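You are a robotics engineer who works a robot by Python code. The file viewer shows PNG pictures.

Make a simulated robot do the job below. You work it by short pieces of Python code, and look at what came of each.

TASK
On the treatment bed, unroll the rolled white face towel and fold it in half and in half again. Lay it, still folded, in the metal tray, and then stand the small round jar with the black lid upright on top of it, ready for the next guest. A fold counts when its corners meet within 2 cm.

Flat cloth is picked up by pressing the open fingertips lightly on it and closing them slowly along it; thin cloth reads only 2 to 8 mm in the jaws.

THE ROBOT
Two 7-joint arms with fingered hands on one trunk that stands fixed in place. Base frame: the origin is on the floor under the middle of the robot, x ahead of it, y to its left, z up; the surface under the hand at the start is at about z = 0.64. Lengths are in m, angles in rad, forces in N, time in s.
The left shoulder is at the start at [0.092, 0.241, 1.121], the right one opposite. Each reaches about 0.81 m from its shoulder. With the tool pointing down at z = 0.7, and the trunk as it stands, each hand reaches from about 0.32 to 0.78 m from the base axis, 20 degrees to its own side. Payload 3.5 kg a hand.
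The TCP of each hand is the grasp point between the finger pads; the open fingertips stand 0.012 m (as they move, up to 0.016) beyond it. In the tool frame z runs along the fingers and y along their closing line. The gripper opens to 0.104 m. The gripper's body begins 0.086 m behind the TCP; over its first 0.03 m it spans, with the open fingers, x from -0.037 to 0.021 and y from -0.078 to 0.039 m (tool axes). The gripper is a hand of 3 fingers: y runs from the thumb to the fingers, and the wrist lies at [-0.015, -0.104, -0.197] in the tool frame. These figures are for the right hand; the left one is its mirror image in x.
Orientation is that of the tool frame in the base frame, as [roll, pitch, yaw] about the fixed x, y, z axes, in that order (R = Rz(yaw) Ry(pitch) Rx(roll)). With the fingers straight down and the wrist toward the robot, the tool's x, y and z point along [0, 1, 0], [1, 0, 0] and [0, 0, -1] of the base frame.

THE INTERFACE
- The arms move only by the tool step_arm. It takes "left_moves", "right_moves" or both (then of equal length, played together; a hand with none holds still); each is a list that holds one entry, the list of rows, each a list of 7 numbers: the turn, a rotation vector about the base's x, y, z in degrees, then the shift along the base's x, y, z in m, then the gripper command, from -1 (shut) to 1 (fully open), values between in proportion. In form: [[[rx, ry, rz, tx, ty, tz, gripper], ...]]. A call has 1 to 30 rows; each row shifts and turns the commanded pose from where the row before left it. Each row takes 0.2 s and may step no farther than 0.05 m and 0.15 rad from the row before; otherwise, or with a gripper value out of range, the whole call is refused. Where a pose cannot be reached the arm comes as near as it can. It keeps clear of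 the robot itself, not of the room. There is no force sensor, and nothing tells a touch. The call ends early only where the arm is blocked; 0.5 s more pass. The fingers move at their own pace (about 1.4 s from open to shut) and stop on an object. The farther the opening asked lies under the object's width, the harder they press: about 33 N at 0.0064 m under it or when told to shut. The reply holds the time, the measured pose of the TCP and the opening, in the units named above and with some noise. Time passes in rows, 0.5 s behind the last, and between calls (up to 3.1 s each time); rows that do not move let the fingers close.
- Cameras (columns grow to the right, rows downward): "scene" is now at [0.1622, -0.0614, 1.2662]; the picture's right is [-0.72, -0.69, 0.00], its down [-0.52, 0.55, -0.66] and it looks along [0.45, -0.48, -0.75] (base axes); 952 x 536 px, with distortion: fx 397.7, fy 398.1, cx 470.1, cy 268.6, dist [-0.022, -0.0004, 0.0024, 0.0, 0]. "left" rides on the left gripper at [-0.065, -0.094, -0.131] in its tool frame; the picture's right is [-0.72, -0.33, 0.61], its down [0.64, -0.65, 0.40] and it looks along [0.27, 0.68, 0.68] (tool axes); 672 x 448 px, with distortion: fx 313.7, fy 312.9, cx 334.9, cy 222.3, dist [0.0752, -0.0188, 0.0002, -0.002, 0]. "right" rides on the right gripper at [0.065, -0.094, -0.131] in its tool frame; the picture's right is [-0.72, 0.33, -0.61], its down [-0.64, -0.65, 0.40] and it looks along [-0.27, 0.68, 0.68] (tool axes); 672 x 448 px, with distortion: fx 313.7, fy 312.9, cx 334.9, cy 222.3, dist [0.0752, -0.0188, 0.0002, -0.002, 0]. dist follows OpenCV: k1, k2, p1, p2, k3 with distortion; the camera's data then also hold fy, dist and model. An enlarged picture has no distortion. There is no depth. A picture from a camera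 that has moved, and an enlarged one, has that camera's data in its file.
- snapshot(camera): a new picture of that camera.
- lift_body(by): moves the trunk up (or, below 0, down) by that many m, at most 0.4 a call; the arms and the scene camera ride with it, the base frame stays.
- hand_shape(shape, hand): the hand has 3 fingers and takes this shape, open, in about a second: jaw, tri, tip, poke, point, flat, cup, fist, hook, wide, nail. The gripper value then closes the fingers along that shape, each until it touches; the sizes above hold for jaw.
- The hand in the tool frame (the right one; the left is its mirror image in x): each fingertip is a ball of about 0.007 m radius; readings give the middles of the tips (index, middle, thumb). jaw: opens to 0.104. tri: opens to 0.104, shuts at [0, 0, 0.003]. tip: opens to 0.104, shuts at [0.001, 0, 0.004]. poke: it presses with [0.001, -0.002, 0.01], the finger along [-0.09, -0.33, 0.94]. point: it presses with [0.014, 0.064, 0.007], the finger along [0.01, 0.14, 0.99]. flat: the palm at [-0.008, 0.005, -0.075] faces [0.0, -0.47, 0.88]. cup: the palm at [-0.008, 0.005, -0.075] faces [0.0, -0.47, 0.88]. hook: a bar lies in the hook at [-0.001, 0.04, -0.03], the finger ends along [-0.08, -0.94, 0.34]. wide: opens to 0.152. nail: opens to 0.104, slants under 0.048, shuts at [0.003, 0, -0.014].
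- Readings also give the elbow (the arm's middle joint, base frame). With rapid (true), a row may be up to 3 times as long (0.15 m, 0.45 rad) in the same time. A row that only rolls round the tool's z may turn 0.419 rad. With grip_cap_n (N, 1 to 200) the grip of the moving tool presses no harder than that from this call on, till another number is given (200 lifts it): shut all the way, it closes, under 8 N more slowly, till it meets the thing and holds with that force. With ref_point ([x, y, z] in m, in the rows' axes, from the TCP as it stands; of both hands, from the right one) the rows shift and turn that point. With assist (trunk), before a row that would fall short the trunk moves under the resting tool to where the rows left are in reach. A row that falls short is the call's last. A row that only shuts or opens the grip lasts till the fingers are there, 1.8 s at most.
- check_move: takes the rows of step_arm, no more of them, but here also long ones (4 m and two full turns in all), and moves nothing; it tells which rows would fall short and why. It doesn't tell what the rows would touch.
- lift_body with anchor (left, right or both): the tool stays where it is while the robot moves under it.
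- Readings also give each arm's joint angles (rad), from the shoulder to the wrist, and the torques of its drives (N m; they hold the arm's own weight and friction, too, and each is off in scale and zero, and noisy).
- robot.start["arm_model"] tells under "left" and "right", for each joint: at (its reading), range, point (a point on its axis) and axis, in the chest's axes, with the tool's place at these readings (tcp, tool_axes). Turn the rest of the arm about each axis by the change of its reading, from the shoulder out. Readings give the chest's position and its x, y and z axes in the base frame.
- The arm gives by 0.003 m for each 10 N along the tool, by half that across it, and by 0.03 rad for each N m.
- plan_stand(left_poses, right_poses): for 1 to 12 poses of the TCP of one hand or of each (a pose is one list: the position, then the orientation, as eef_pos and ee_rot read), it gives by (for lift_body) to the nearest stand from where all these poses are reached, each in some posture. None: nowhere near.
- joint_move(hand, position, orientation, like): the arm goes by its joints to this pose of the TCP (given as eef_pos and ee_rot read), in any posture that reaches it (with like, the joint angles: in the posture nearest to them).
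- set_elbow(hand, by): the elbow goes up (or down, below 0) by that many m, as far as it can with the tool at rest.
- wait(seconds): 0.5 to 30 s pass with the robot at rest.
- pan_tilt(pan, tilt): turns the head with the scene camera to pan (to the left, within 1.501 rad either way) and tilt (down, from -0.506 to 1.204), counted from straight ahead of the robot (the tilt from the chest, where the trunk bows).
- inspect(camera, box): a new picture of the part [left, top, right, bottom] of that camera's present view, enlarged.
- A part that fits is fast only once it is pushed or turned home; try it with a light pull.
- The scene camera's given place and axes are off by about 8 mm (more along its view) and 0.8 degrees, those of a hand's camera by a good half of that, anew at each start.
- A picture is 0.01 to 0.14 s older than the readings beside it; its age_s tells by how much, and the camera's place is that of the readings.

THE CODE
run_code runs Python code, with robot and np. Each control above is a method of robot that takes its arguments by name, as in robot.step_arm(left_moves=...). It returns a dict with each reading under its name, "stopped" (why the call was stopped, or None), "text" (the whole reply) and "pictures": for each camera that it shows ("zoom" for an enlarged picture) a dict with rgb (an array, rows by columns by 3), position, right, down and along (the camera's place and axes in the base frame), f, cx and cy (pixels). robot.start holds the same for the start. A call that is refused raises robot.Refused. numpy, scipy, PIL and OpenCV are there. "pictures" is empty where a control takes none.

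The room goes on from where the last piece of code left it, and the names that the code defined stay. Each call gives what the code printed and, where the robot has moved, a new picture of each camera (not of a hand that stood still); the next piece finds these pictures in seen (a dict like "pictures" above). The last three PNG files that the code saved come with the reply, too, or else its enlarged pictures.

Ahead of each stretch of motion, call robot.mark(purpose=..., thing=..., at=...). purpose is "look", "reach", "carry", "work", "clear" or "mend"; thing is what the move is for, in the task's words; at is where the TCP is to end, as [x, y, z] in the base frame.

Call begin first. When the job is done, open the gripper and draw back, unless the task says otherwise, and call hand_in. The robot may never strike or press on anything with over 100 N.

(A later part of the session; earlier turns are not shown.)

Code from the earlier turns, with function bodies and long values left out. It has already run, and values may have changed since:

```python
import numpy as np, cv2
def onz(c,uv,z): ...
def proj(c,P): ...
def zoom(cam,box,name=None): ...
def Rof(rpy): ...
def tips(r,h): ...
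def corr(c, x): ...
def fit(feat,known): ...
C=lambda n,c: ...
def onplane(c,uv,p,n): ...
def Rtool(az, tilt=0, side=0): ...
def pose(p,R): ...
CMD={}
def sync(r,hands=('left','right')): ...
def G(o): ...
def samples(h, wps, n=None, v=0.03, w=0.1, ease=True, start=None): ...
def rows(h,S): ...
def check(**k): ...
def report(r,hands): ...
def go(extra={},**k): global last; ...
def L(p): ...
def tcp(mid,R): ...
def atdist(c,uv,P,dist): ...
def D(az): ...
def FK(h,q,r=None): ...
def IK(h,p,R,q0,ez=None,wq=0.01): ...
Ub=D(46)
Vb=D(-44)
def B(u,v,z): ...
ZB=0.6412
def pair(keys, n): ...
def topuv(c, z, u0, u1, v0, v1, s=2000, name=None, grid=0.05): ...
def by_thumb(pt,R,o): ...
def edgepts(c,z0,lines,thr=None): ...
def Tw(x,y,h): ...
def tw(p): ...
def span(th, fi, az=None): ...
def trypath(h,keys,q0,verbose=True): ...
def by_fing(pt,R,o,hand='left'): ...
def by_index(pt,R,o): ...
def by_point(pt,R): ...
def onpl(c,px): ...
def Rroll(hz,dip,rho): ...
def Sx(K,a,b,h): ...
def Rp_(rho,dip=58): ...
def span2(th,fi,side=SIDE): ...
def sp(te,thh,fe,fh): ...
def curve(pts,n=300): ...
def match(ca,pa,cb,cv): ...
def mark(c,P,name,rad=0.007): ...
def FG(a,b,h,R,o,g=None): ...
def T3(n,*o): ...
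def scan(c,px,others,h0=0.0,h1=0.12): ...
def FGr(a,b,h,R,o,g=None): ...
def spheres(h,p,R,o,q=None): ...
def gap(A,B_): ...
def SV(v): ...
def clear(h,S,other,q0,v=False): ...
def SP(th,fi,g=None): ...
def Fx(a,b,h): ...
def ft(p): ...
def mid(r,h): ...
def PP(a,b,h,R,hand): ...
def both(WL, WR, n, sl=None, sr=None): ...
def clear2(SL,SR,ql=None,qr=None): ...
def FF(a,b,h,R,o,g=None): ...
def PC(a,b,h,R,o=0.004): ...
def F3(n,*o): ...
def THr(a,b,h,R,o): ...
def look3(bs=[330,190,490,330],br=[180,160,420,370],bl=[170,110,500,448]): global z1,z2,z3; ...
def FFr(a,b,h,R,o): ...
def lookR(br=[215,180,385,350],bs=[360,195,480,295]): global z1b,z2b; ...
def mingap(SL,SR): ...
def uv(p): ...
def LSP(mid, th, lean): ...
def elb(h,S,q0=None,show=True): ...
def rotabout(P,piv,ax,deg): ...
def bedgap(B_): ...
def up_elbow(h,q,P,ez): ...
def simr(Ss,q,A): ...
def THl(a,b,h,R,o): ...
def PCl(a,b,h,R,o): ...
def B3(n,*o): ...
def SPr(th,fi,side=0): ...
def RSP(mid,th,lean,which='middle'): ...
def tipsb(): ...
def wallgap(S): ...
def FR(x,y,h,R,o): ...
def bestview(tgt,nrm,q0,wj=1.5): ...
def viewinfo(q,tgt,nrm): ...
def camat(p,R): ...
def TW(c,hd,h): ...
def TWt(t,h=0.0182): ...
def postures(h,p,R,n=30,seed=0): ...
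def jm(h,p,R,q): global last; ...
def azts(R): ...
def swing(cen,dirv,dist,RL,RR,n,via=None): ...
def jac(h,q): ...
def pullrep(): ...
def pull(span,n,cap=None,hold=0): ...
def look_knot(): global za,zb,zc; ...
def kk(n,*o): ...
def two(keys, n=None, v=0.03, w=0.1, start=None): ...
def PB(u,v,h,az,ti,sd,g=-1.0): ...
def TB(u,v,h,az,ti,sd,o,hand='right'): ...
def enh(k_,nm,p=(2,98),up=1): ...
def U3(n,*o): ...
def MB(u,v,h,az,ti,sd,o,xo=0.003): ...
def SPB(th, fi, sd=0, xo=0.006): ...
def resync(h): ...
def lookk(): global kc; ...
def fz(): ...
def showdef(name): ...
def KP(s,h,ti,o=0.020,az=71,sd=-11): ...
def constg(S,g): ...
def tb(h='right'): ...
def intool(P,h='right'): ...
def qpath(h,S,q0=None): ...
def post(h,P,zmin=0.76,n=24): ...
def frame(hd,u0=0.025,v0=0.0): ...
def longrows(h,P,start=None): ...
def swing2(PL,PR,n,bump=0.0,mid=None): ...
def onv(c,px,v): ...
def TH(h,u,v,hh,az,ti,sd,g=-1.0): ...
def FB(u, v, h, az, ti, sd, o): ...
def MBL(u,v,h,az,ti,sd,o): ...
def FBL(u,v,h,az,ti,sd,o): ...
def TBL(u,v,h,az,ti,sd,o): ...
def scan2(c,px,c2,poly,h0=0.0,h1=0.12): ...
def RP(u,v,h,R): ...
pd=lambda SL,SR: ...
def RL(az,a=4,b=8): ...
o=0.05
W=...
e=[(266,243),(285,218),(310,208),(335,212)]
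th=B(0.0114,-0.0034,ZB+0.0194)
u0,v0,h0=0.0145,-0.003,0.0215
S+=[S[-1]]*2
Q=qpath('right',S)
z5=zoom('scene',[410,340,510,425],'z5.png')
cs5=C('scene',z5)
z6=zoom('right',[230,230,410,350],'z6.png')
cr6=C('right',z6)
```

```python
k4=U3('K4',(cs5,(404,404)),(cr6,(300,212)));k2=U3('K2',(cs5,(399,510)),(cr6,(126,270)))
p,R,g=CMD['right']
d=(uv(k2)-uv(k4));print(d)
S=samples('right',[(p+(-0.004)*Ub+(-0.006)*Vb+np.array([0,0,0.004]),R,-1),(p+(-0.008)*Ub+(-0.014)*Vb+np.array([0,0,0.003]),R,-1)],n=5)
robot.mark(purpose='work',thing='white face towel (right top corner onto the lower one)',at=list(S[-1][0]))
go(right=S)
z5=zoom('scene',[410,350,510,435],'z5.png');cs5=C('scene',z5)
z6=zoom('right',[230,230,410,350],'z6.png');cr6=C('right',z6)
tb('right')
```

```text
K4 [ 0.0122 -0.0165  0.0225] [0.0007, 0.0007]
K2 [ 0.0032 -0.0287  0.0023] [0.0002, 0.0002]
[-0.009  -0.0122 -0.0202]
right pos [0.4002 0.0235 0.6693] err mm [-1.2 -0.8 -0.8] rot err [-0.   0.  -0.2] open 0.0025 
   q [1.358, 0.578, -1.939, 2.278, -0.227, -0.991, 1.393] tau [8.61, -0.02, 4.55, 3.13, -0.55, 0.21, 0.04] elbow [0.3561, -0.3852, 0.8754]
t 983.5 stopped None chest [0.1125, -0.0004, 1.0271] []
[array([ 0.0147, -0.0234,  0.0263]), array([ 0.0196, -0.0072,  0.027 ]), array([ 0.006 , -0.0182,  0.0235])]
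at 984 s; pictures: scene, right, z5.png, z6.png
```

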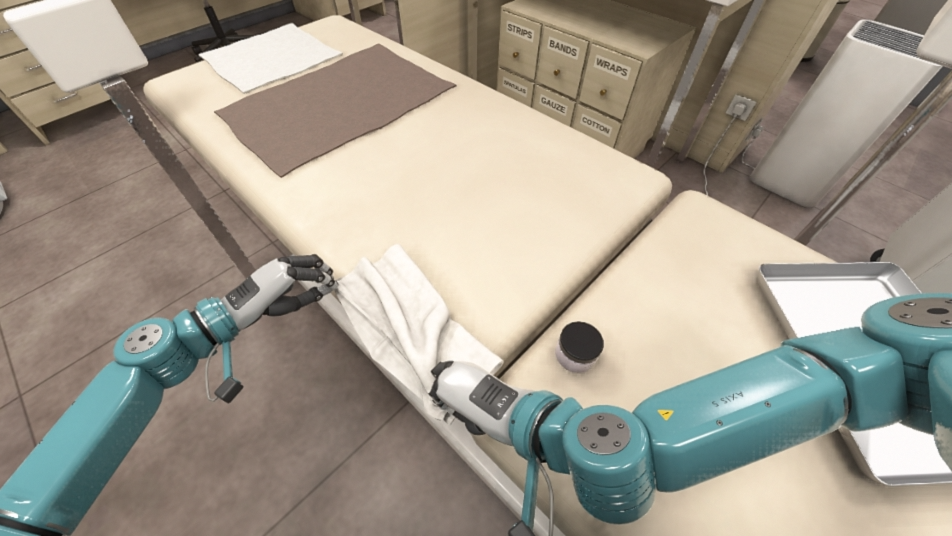

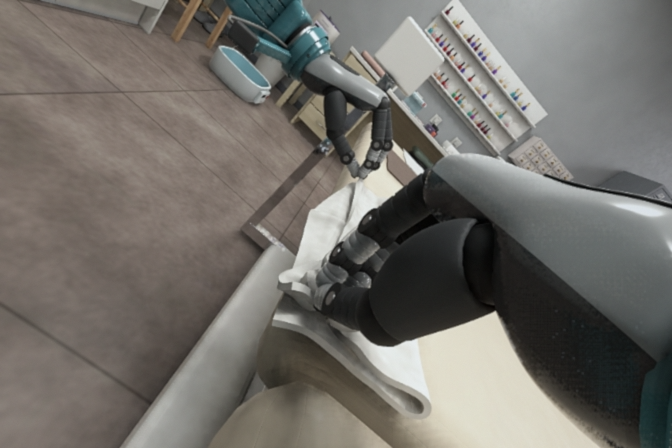

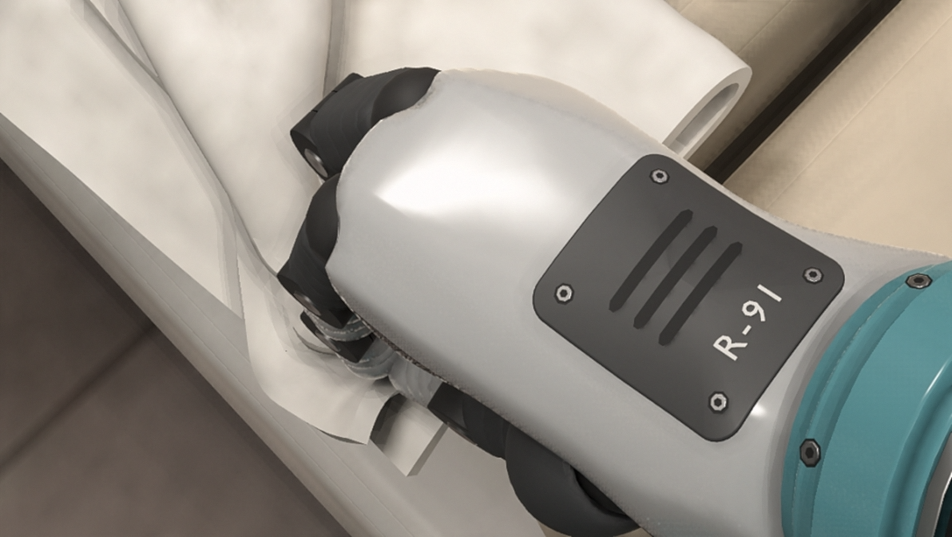

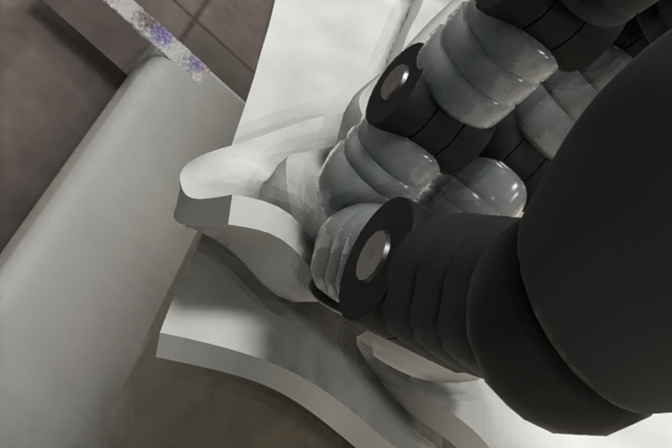

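```python
k4=U3('K4',(cs5,(370,443)),(cr6,(229,210)));k2=U3('K2',(cs5,(411,474)),(cr6,(159,346)))
print(uv(k4)-uv(k2))
```

```text
K4 [ 0.0045 -0.0357  0.0171] [0.0008, 0.0008]
K2 [-0.0004 -0.0292 -0.0059] [0.0003, 0.0003]
[ 0.005  -0.0065  0.023 ]
at 984 s; pictures: none, as the robot has not moved
```

```python
o=0.04
W=[TB(0.004,-0.020,0.040,50,24,0,0.004),TB(-0.016,-0.028,0.036,46,34,3,0.022),TB(-0.026,-0.036,0.008,42,42,6,o)]
S=samples('right',W,v=0.012);S=[(p,R,min(g,G(o))) for p,R,g in S]
Q=qpath('right',S);print(len(S),np.round(Q[0][-1],2),Q[1:])
robot.mark(purpose='reach',thing='white face towel (both right corners)',at=list(S[-1][0]))
go(right=S)
z5=zoom('scene',[400,345,510,440],'z5.png');cs5=C('scene',z5)
z6=zoom('right',[230,240,410,360],'z6.png');cr6=C('right',z6)
tb('right')
```

```text
7 [ 1.03  0.68 -1.94  2.2  -1.01 -0.95  1.76] (np.float64(1.385319111227257e-06), np.float64(0.8241391148803601))
right pos [0.372  0.0206 0.6683] err mm [-2.7 -0.6 -1.2] rot err [ 0.2 -0.1 -0.2] open 0.0395 
   q [1.016, 0.682, -1.927, 2.203, -1.025, -0.946, 1.761] tau [6.14, 0.45, 3.49, 4.37, -0.73, -0.07, 0.08] elbow [0.2872, -0.4122, 0.8223]
t 985.4 stopped None chest [0.1125, -0.0004, 1.0271] []
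[array([ 0.0126, -0.0407,  0.0429]), array([ 0.0117, -0.0239,  0.0415]), array([-0.0286, -0.0379,  0.0066])]
at 985 s; pictures: scene, right, z5.png, z6.png
```

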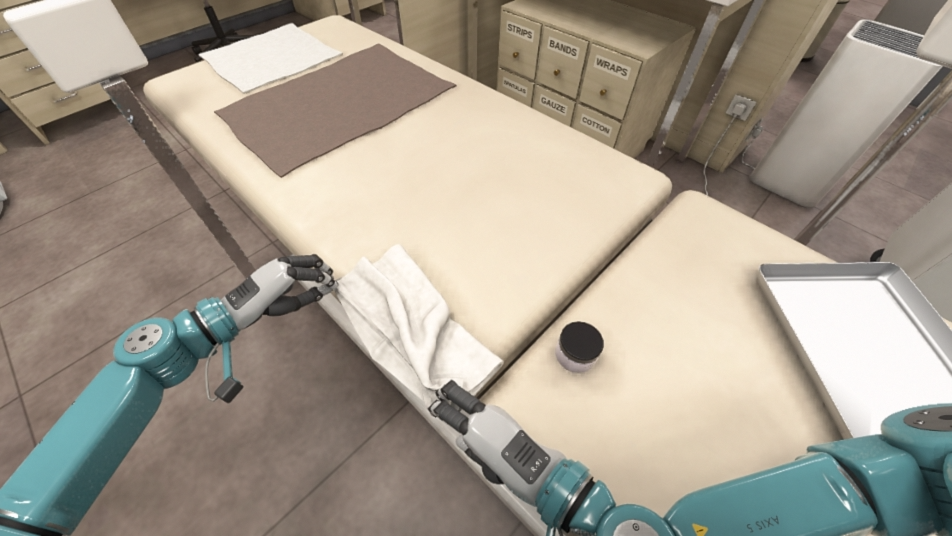

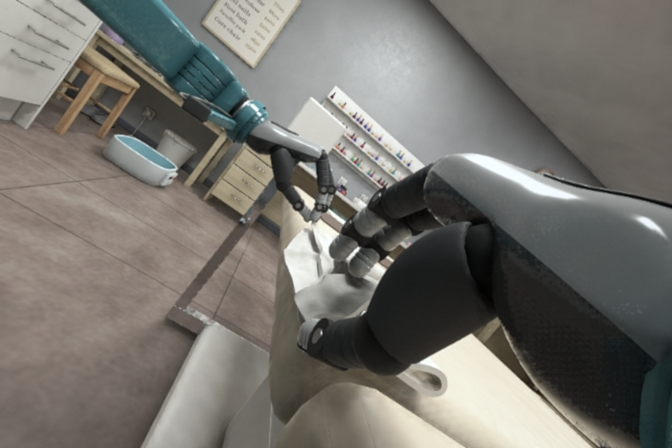

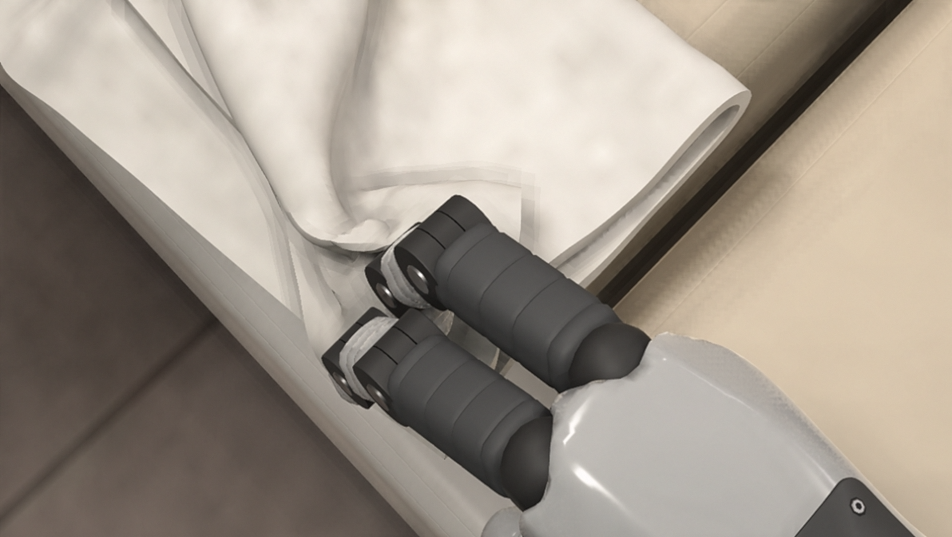

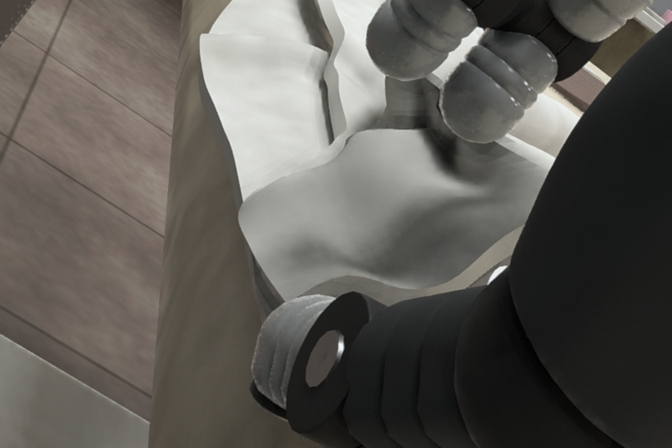

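```python
W=[TB(-0.018,-0.040,-0.015,40,43,6,o)]
S=constg(samples('right',W,v=0.008),CMD['right'][2])
Q=qpath('right',S);print(len(S),np.round(Q[0][-1],2),Q[1:])
go(right=S)
z5=zoom('scene',[400,355,510,450],'z5.png');cs5=C('scene',z5)
z6=zoom('right',[260,235,410,345],'z6.png');cr6=C('right',z6)
tb('right')
```

```text
4 [ 0.97  0.62 -1.92  2.1  -1.08 -0.97  1.81] (np.float64(2.772837430109628e-07), np.float64(0.8072992998785871))
right pos [0.376  0.0289 0.6465] err mm [-1.5 -0.1 -0.3] rot err [ 0.1  0.2 -0.1] open 0.0396 
   q [0.953, 0.628, -1.909, 2.1, -1.094, -0.965, 1.813] tau [5.92, 0.3, 3.63, 4.19, -0.71, -0.22, 0.05] elbow [0.2788, -0.3975, 0.8068]
t 986.6 stopped None chest [0.1125, -0.0004, 1.0271] []
[array([ 0.0213, -0.0428,  0.0215]), array([ 0.0199, -0.0261,  0.02  ]), array([-0.0195, -0.0414, -0.0155])]
at 987 s; pictures: scene, right, z5.png, z6.png
```

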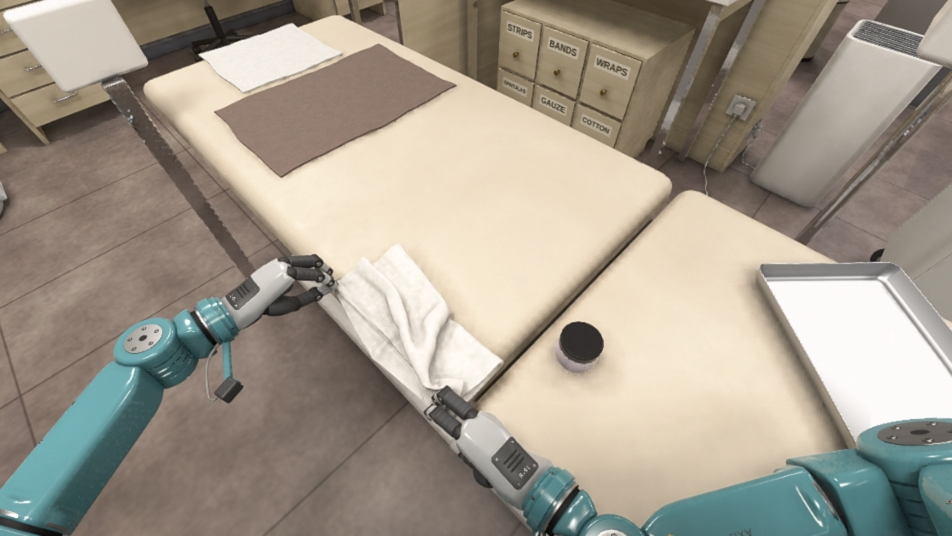

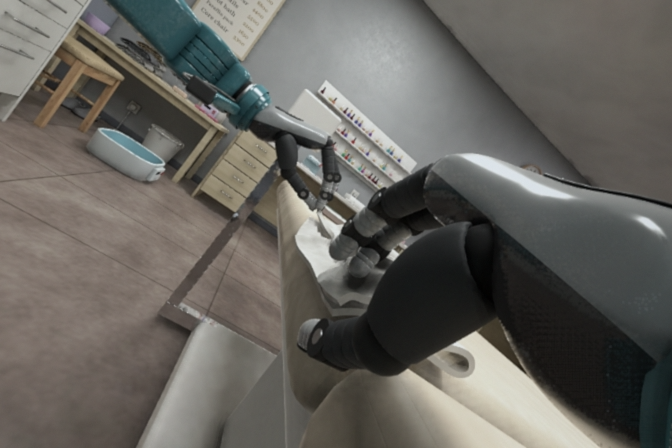

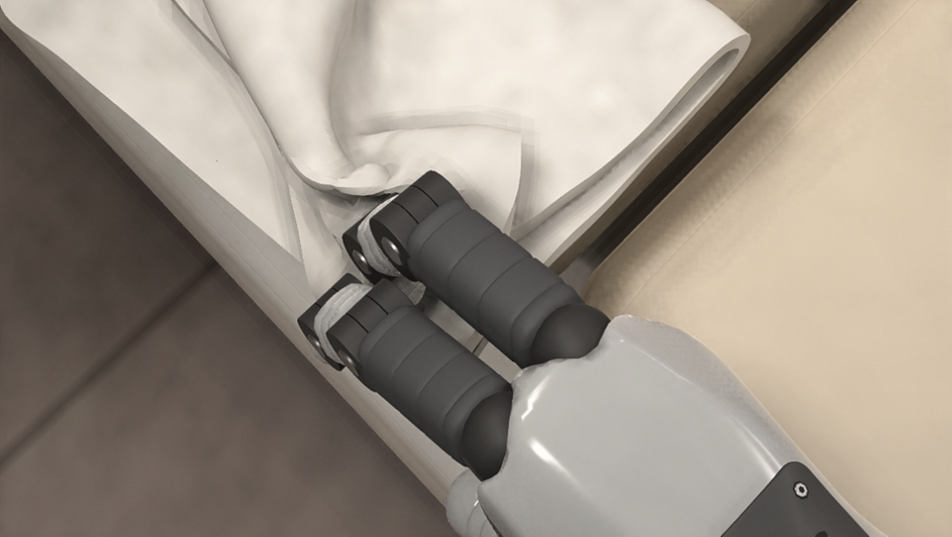

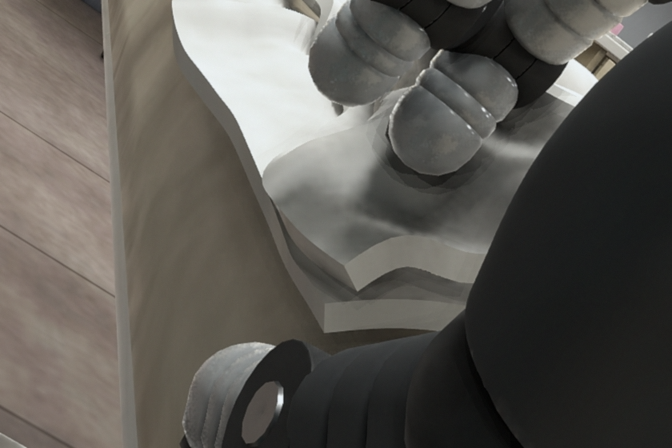

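```python
def onu(c,px,u):
    a=onz(c,px,ZB+0.0);p0=np.array(c['position']);d=a-p0
    if d@np.array(c['along'])<0:d=-d
    t=(u-uv(p0)[0])/(d@Ub);return p0+t*d
for nm,px in(('K2',(325,318)),('K4',(352,278))):
    for u in(-0.006,0.0,0.006,0.012): print(nm,uv(onu(cr6,px,u)).round(4),proj(cs5,onu(cr6,px,u)).round())
z7=zoom('scene',[435,400,475,435],'z7.png');cs7=C('scene',z7)
```

```text
K2 [-0.006  -0.0323 -0.0043] [[454. 420.]]
K2 [ 0.     -0.0293 -0.0062] [[445. 394.]]
K2 [ 0.006  -0.0263 -0.0081] [[437. 368.]]
K2 [ 0.012  -0.0233 -0.01  ] [[428. 343.]]
K4 [-0.006  -0.0329  0.0023] [[451. 414.]]
K4 [ 0.     -0.0299  0.0006] [[442. 387.]]
K4 [ 0.006  -0.0269 -0.001 ] [[434. 361.]]
K4 [ 0.012  -0.0239 -0.0026] [[425. 335.]]
at 987 s; pictures: z7.png
```

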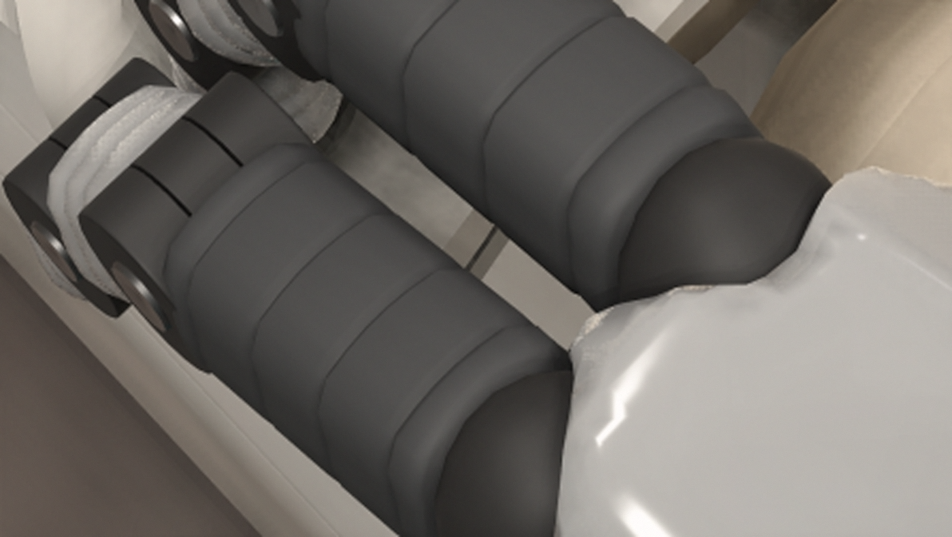

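```python
W=[TB(0.000,-0.036,-0.020,32,44,8,o),TB(0.014,-0.0325,-0.018,27,44,8,o),TB(0.016,-0.028,-0.009,27,43,8,o),TB(0.017,-0.021,0.001,27,42,8,o)]
S=constg(samples('right',W,v=0.006,w=0.06),CMD['right'][2])
Q=qpath('right',S);print(len(S),np.round(Q[0][-1],2),Q[1:])
r=check(right=S)
if 'every row' in r['text']:
    go(right=S)
    z6=zoom('right',[240,260,390,370],'z6.png');cr6=C('right',z6)
    z5=zoom('scene',[400,355,510,450],'z5.png');cs5=C('scene',z5)
    tb('right')
```

```text
12 [ 0.93  0.52 -1.79  2.09 -0.93 -1.14  1.71] (np.float64(2.530062206597784e-07), np.float64(0.78044312237041))
every row is in reach
right fingertips at the last pose, as now bent (base frame): [[0.433, 0.053, 0.678], [0.442, 0.038, 0.676], [0.399, 0.029, 0.641]]
right pos [0.4165 0.0363 0.6621] err mm [-1.5 -1.4 -0.4] rot err [ 0.2 -0.3 -0.3] open 0.0398 
   q [0.913, 0.524, -1.792, 2.08, -0.944, -1.138, 1.714] tau [6.29, 0.0, 3.67, 4.43, -0.9, 0.0, 0.11] elbow [0.2796, -0.3662, 0.7897]
t 989.2 stopped None chest [0.1117, 0.0005, 1.0276] []
[array([ 0.0551, -0.0136,  0.037 ]), array([0.0503, 0.0024, 0.0352]), array([ 0.0149, -0.0216,  0.0003])]
at 989 s; pictures: scene, right, z6.png, z5.png
```

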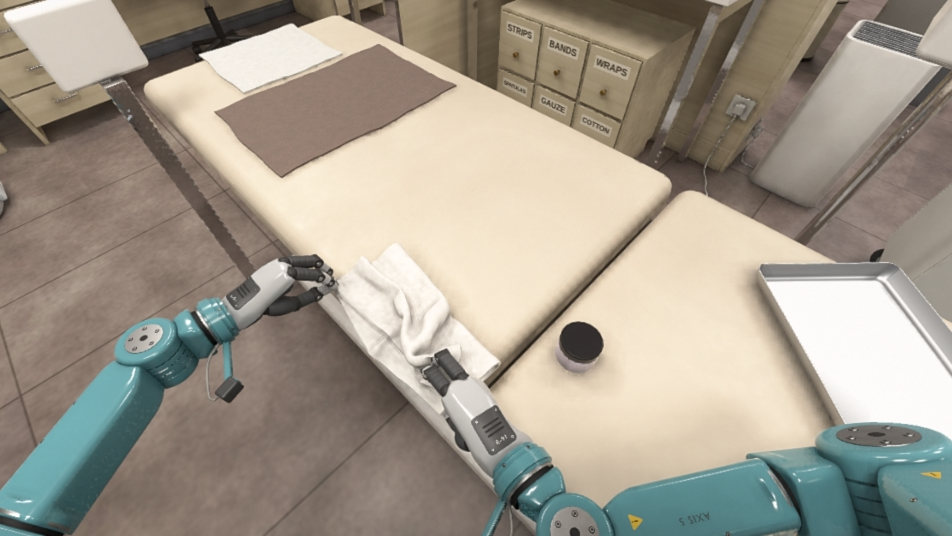

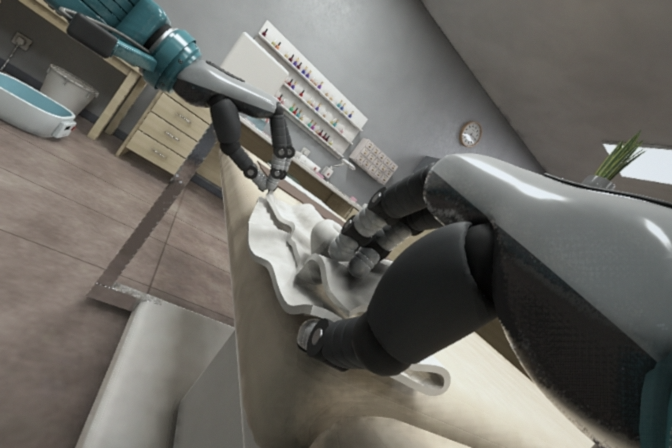

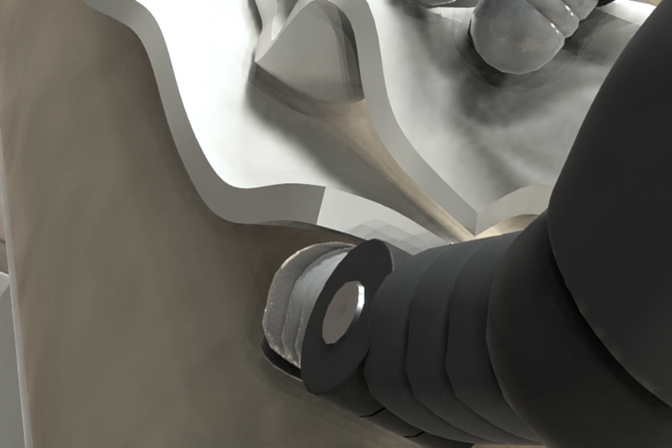

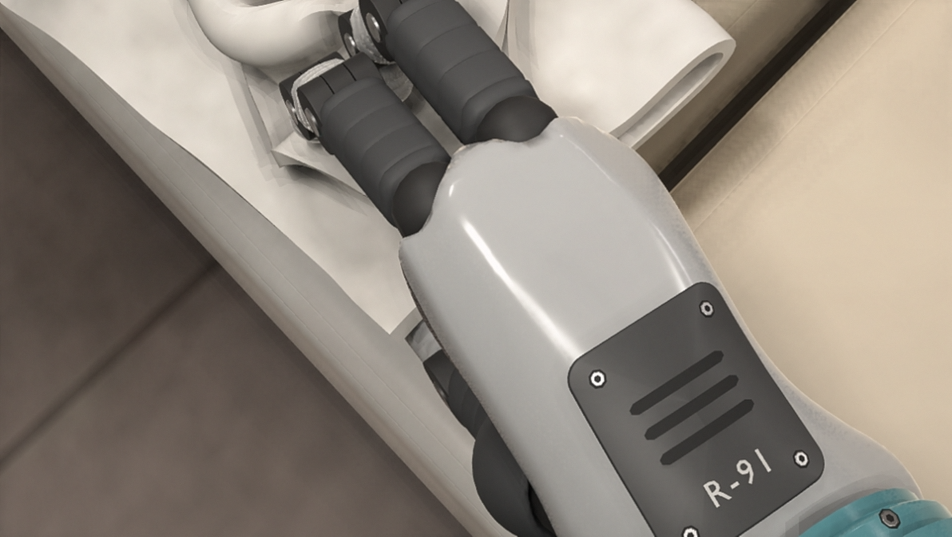

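```python
z7=zoom('right',[270,210,420,330],'z7.png');cr7=C('right',z7)
z5=zoom('scene',[390,320,490,410],'z5b.png');cs5b=C('scene',z5)
U3('K2',(cs5,(388,335)),(cr6,(322,203)))
for u in(0.01,0.015,0.02,0.025,0.03): print('K4',uv(onu(cr6,(476,222),u)).round(4))
e=[(330,0),(365,40),(378,110),(420,178),(476,225)]
for px in[(290,150),(320,165),(350,183)]: print(px,scan2(cs5,px,cr6,e,-0.0,0.06))
```

```text
K2 [ 0.0135 -0.0323  0.0133] [0.0006, 0.0006]
K4 [ 0.01   -0.0143  0.0209]
K4 [ 0.015  -0.01    0.0191]
K4 [ 0.02   -0.0057  0.0173]
K4 [ 0.025  -0.0013  0.0155]
K4 [0.03   0.003  0.0138]
(290, 150) (array([ 0.0581, -0.0211,  0.024 ]), np.float64(0.9))
(320, 165) (array([ 0.0506, -0.0186,  0.0235]), np.float64(1.4))
(350, 183) (array([ 0.0435, -0.016 ,  0.02  ]), np.float64(0.9))
at 989 s; pictures: z7.png, z5b.png
```

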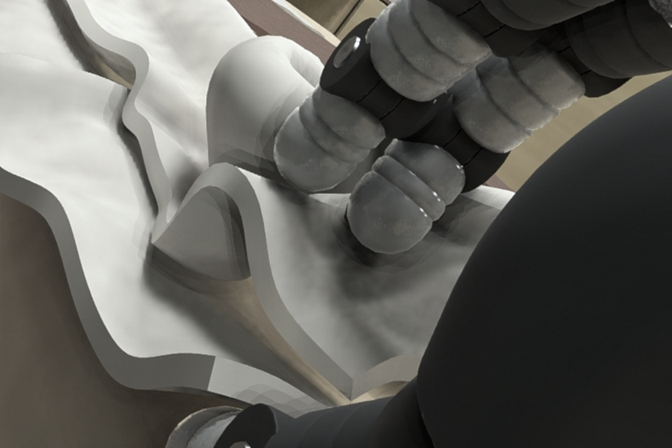

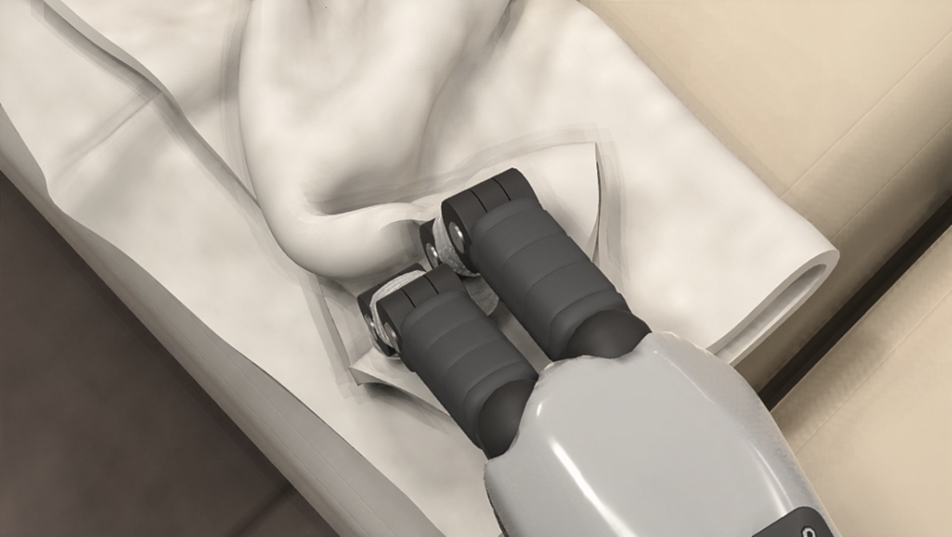

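```python
W=[TB(-0.004,-0.028,0.002,30,42,8,o),TB(-0.014,-0.022,0.022,38,38,5,0.034),TB(-0.008,0.012,0.046,52,24,0,0.002)]
S=samples('right',W,v=0.011,w=0.09);S=[(p,R,min(g,G(o))) for p,R,g in S]
Q=qpath('right',S);print(len(S),np.round(Q[0][-1],2),Q[1:])
robot.mark(purpose='mend',thing='white face towel (right top corner)',at=list(S[-1][0]))
go(right=S)
z5=zoom('scene',[400,330,510,425],'z5.png');cs5=C('scene',z5)
z6=zoom('right',[210,240,390,370],'z6.png');cr6=C('right',z6)
tb('right')
```

```text
10 [ 1.42  0.74 -1.93  2.34 -0.22 -0.84  1.37] (np.float64(9.366314676038697e-07), np.float64(0.7920017528106269))
right pos [ 0.4093 -0.0067  0.6939] err mm [-2.5 -0.4  0.7] rot err [ 0.5 -0.2 -0.3] open 0.0 
   q [1.389, 0.744, -1.909, 2.349, -0.239, -0.848, 1.361] tau [8.36, 0.63, 4.81, 3.28, -0.64, 0.11, 0.1] elbow [0.3386, -0.4258, 0.8988]
t 991.7 stopped None chest [0.1117, -0.0006, 1.0282] []
[array([0.0023, 0.0029, 0.0518]), array([0.0024, 0.02  , 0.0501]), array([-0.0087,  0.0099,  0.0474])]
at 992 s; pictures: scene, right, z5.png, z6.png
```

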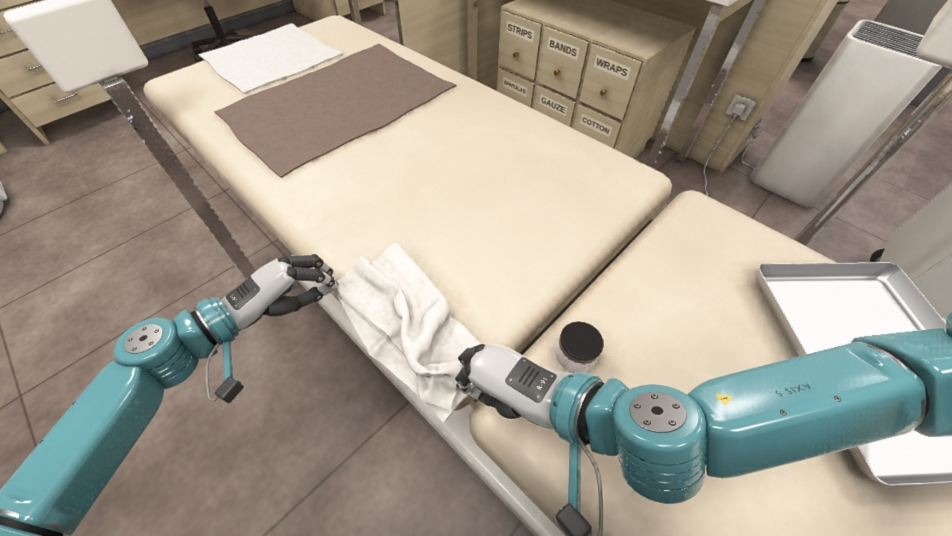

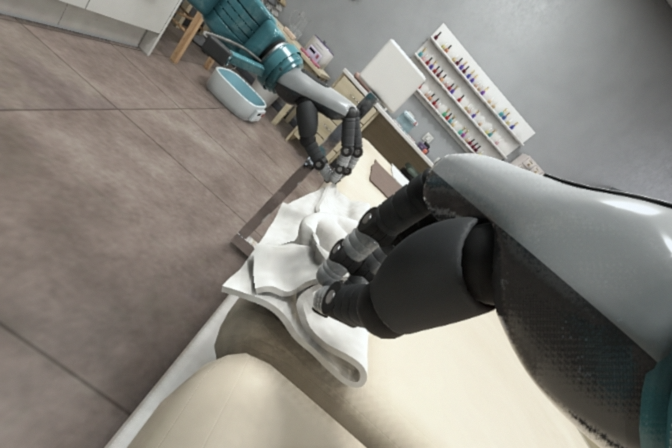

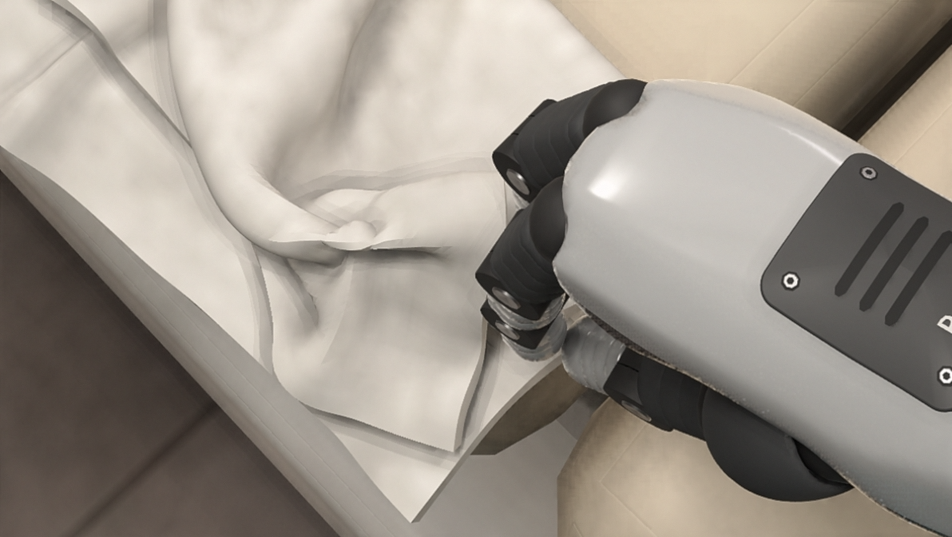

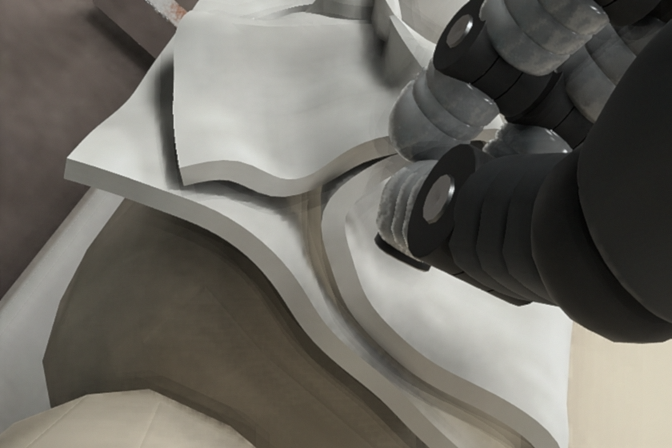

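```python
k4=U3('K4',(cs5,(458,449)),(cr6,(182,175)));k2=U3('K2',(cs5,(414,520)),(cr6,(66,168)))
e=[(182,175),(225,172),(290,187),(330,170),(385,145)]
for px in[(466,410),(478,370),(487,330)]: print(px,scan2(cs5,px,cr6,e))
print(uv(onz(cs5,(352,232),ZB+0.022)),uv(onz(cs5,(503,173),ZB+0.025)))
```

```text
K4 [ 0.0079 -0.0165  0.0088] [0.0001, 0.0001]
K2 [ 0.0077 -0.0319 -0.0063] [0.0001, 0.0001]
(466, 410) (array([ 0.0118, -0.0099,  0.013 ]), np.float64(0.2))
(478, 370) (array([ 0.016 , -0.0018,  0.0145]), np.float64(0.8))
(487, 330) (array([0.0184, 0.004 , 0.024 ]), np.float64(0.4))
[ 0.0588 -0.0007  0.022 ] [0.0424 0.0337 0.025 ]
at 992 s; pictures: none, as the robot has not moved
```

```python
def THr(u,v,h,az,ti,sd): return TH('right',u,v,h,az,ti,sd,CMD['right'][2])
W=[THr(0.017,0.002,0.036,50,22,0),THr(0.019,-0.001,0.021,50,20,0),THr(0.017,-0.012,0.0195,50,20,0),THr(0.014,-0.024,0.016,50,20,0)]
S=samples('right',W,v=0.007)
robot.mark(purpose='work',thing='white face towel (right top corner onto the lower one)',at=list(S[-1][0]))
go(right=S)
z5=zoom('scene',[400,345,510,440],'z5.png');cs5=C('scene',z5)
z6=zoom('right',[230,230,410,350],'z6.png');cr6=C('right',z6)
tb('right')
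```

```text
right pos [0.3991 0.0321 0.6625] err mm [-2.  -1.3  0.4] rot err [ 0.2  0.2 -0.2] open 0.0 
   q [1.344, 0.538, -1.918, 2.244, -0.171, -1.0, 1.361] tau [8.79, 0.15, 4.67, 3.5, -0.68, 0.15, 0.05] elbow [0.3594, -0.372, 0.8728]
t 994.8 stopped None chest [0.1118, -0.0006, 1.028] []
[array([ 0.0225, -0.0309,  0.0189]), array([ 0.0204, -0.0136,  0.0177]), array([ 0.0139, -0.024 ,  0.0181])]
at 995 s; pictures: scene, right, z5.png, z6.png
```

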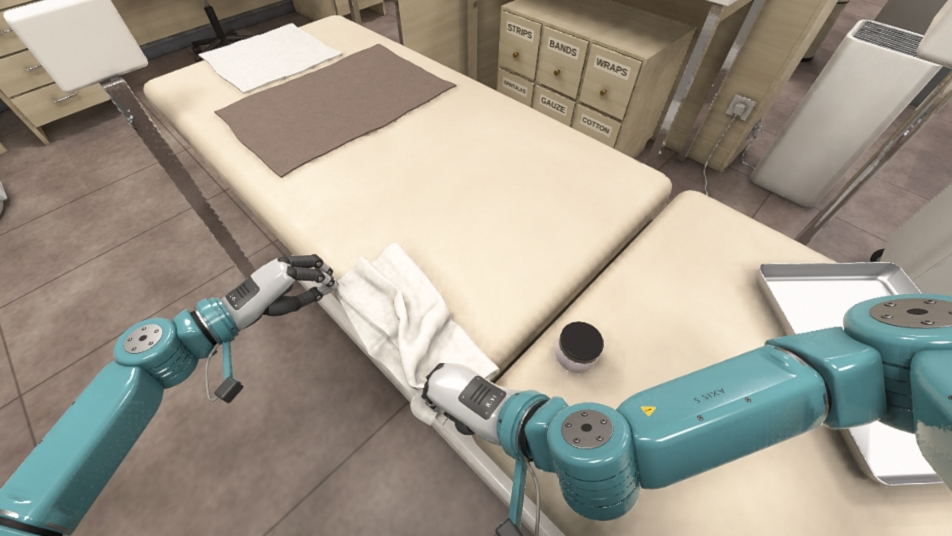

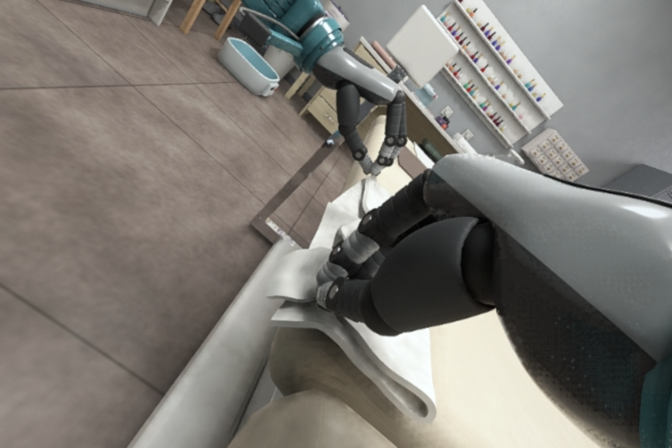

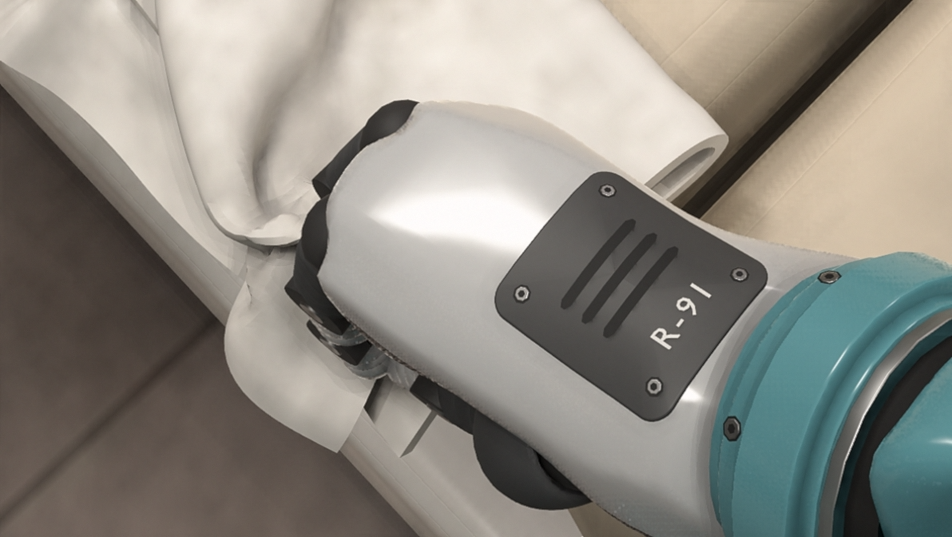

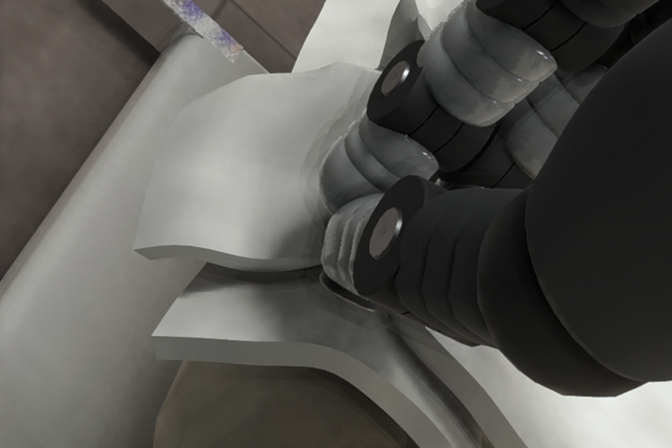

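```python
k4=U3('K4',(cs5,(338,452)),(cr6,(138,253)));k2=U3('K2',(cs5,(402,457)),(cr6,(154,348)))
print(uv(k4)-uv(k2))
```

```text
K4 [ 0.0208 -0.045  -0.0179] [0.0, 0.0]
K2 [ 0.0096 -0.0348 -0.0203] [0.0002, 0.0002]
[ 0.0112 -0.0101  0.0024]
at 995 s; pictures: none, as the robot has not moved
```

```python
o=0.075
W=[THr(0.011,-0.021,0.026,50,22,0),TB(-0.004,-0.022,0.042,48,30,2,0.02),TB(-0.026,-0.034,0.030,44,38,5,0.055),TB(-0.026,-0.044,-0.018,40,42,6,o)]
S=samples('right',W,v=0.013);S=[(p,R,min(g,G(o))) for p,R,g in S]
Q=qpath('right',S);print(len(S),np.round(Q[0][-1],2),Q[1:])
robot.mark(purpose='reach',thing='white face towel (both right corners)',at=list(S[-1][0]))
go(right=S)
z5=zoom('scene',[400,355,510,450],'z5.png');cs5=C('scene',z5)
z6=zoom('right',[250,265,400,375],'z6.png');cr6=C('right',z6)
tb('right')
```

```text
10 [ 0.97  0.61 -1.89  2.13 -1.01 -0.96  1.75] (np.float64(1.2034523527301023e-06), np.float64(0.8075312245612534))
right pos [0.3775 0.0346 0.6542] err mm [-1.8  0.  -1. ] rot err [ 0.1  0.3 -0.3] open 0.0701 
   q [0.951, 0.618, -1.876, 2.129, -1.019, -0.958, 1.747] tau [6.88, 0.91, 3.59, 4.76, -0.59, -0.11, 0.02] elbow [0.2785, -0.3941, 0.8049]
t 997.3 stopped None chest [0.1117, -0.0006, 1.0284] []
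[array([ 0.0385, -0.0441,  0.0395]), array([ 0.037 , -0.0265,  0.0376]), array([-0.0271, -0.0451, -0.0183])]
at 997 s; pictures: scene, right, z5.png, z6.png
```

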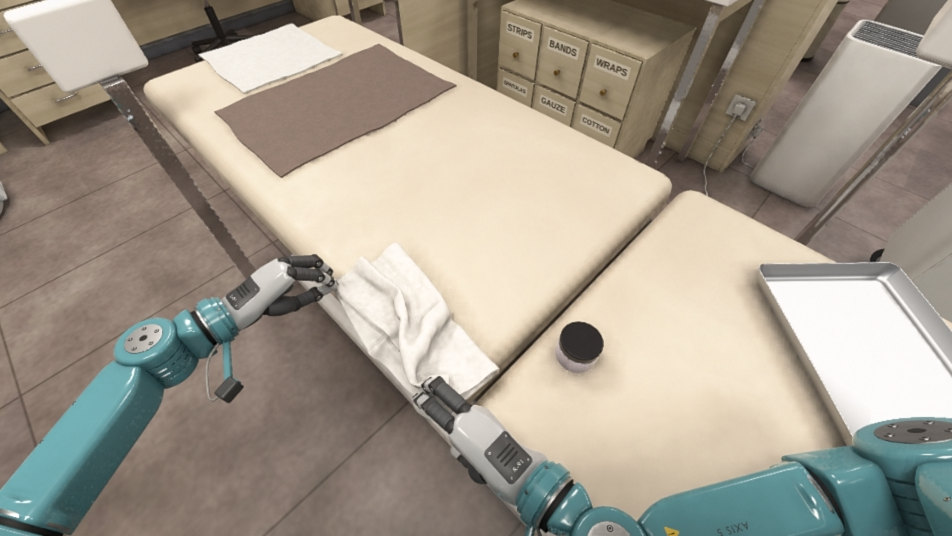

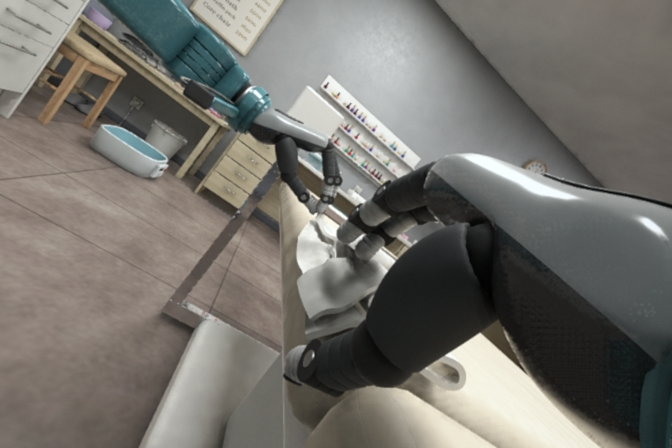

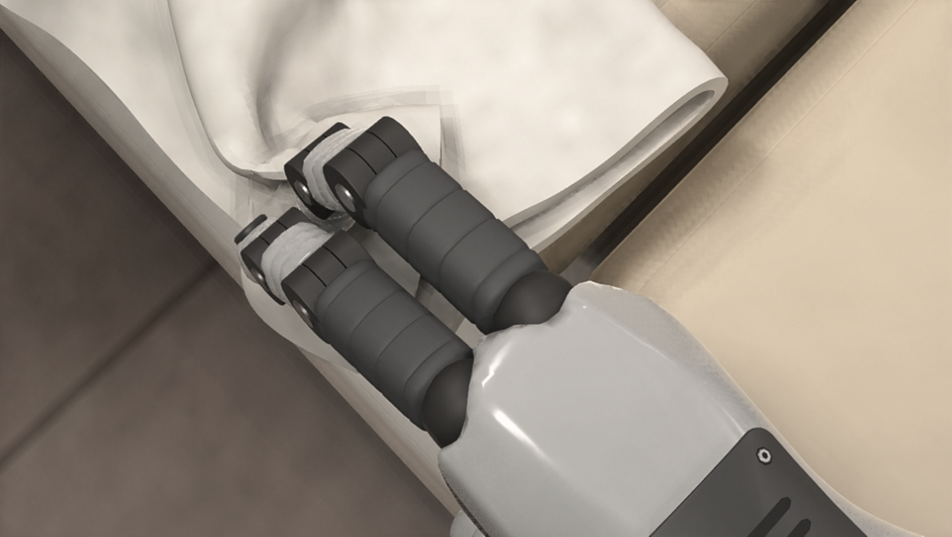

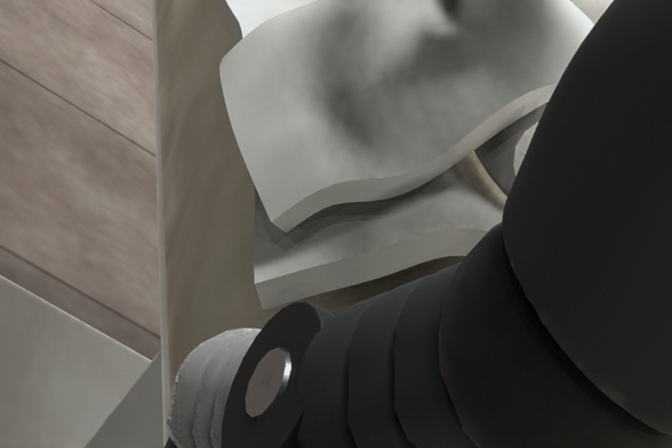

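```python
for nm,px in(('K2',(259,297)),('K4',(280,225))):
    for u in(0.0,0.006,0.012,0.018): print(nm,uv(onu(cr6,px,u)).round(4),proj(cs5,onu(cr6,px,u)).round())
e=[(280,225),(330,198),(400,185),(450,160),(500,115),(550,95)]
print(scan2(cs5,(418,288),cr6,e,-0.03,0.04))
e=[(259,297),(350,268),(420,243),(480,240)]
print(scan2(cs5,(460,325),cr6,e,-0.03,0.04))
```

```text
K2 [-0.     -0.0373 -0.017 ] [[423. 433.]]
K2 [ 0.006  -0.0344 -0.0198] [[415. 409.]]
K2 [ 0.012  -0.0314 -0.0226] [[407. 385.]]
K2 [ 0.018  -0.0285 -0.0253] [[399. 361.]]
K4 [-0.     -0.0415 -0.0069] [[408. 435.]]
K4 [ 0.006  -0.0388 -0.0093] [[399. 410.]]
K4 [ 0.012  -0.036  -0.0117] [[390. 385.]]
K4 [ 0.018  -0.0332 -0.0141] [[382. 361.]]
(array([ 0.0188, -0.0191,  0.0055]), np.float64(0.4))
(array([ 0.007 , -0.0173,  0.0005]), np.float64(0.8))
at 997 s; pictures: none, as the robot has not moved
```

```python
o=0.092
W=[TB(-0.008,-0.041,-0.031,36,46,6,o),TB(0.024,-0.035,-0.031,34,47,6,o),TB(0.025,-0.034,-0.016,34,46,6,o),TB(0.025,-0.031,0.0,34,45,6,o)]
S=samples('right',W,v=0.008,w=0.06);S=[(p,R,min(g,G(o))) for p,R,g in S]
Q=qpath('right',S);print(len(S),np.round(Q[0][-1],2),Q[1:])
r=check(right=S)
if 'every row' in r['text']:
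    go(right=S)
    z6=zoom('right',[230,290,380,400],'z6.png');cr6=C('right',z6)
    z5=zoom('scene',[395,345,505,440],'z5.png');cs5=C('scene',z5)
    tb('right')
```

```text
14 [ 0.99  0.49 -1.78  2.06 -0.92 -1.03  1.69] (np.float64(3.8390080420790836e-07), np.float64(0.7884761782918817))
every row is in reach
right fingertips at the last pose, as now bent (base frame): [[0.452, 0.085, 0.709], [0.462, 0.071, 0.707], [0.404, 0.046, 0.647]]
right pos [0.428  0.0626 0.6807] err mm [-1.6  0.6 -0.1] rot err [ 0.4  0.1 -0.1] open 0.0911 
   q [0.979, 0.497, -1.778, 2.063, -0.927, -1.033, 1.702] tau [7.24, -1.23, 3.69, 4.12, -0.84, -0.1, 0.09] elbow [0.2974, -0.3594, 0.8004]
t 1000.5 stopped None chest [0.1116, -0.0006, 1.0284] []
[array([ 0.0987, -0.0228,  0.0749]), array([ 0.0971, -0.0057,  0.0733]), array([ 0.0238, -0.0325, -0.0004])]
at 1001 s; pictures: scene, right, z6.png, z5.png
```

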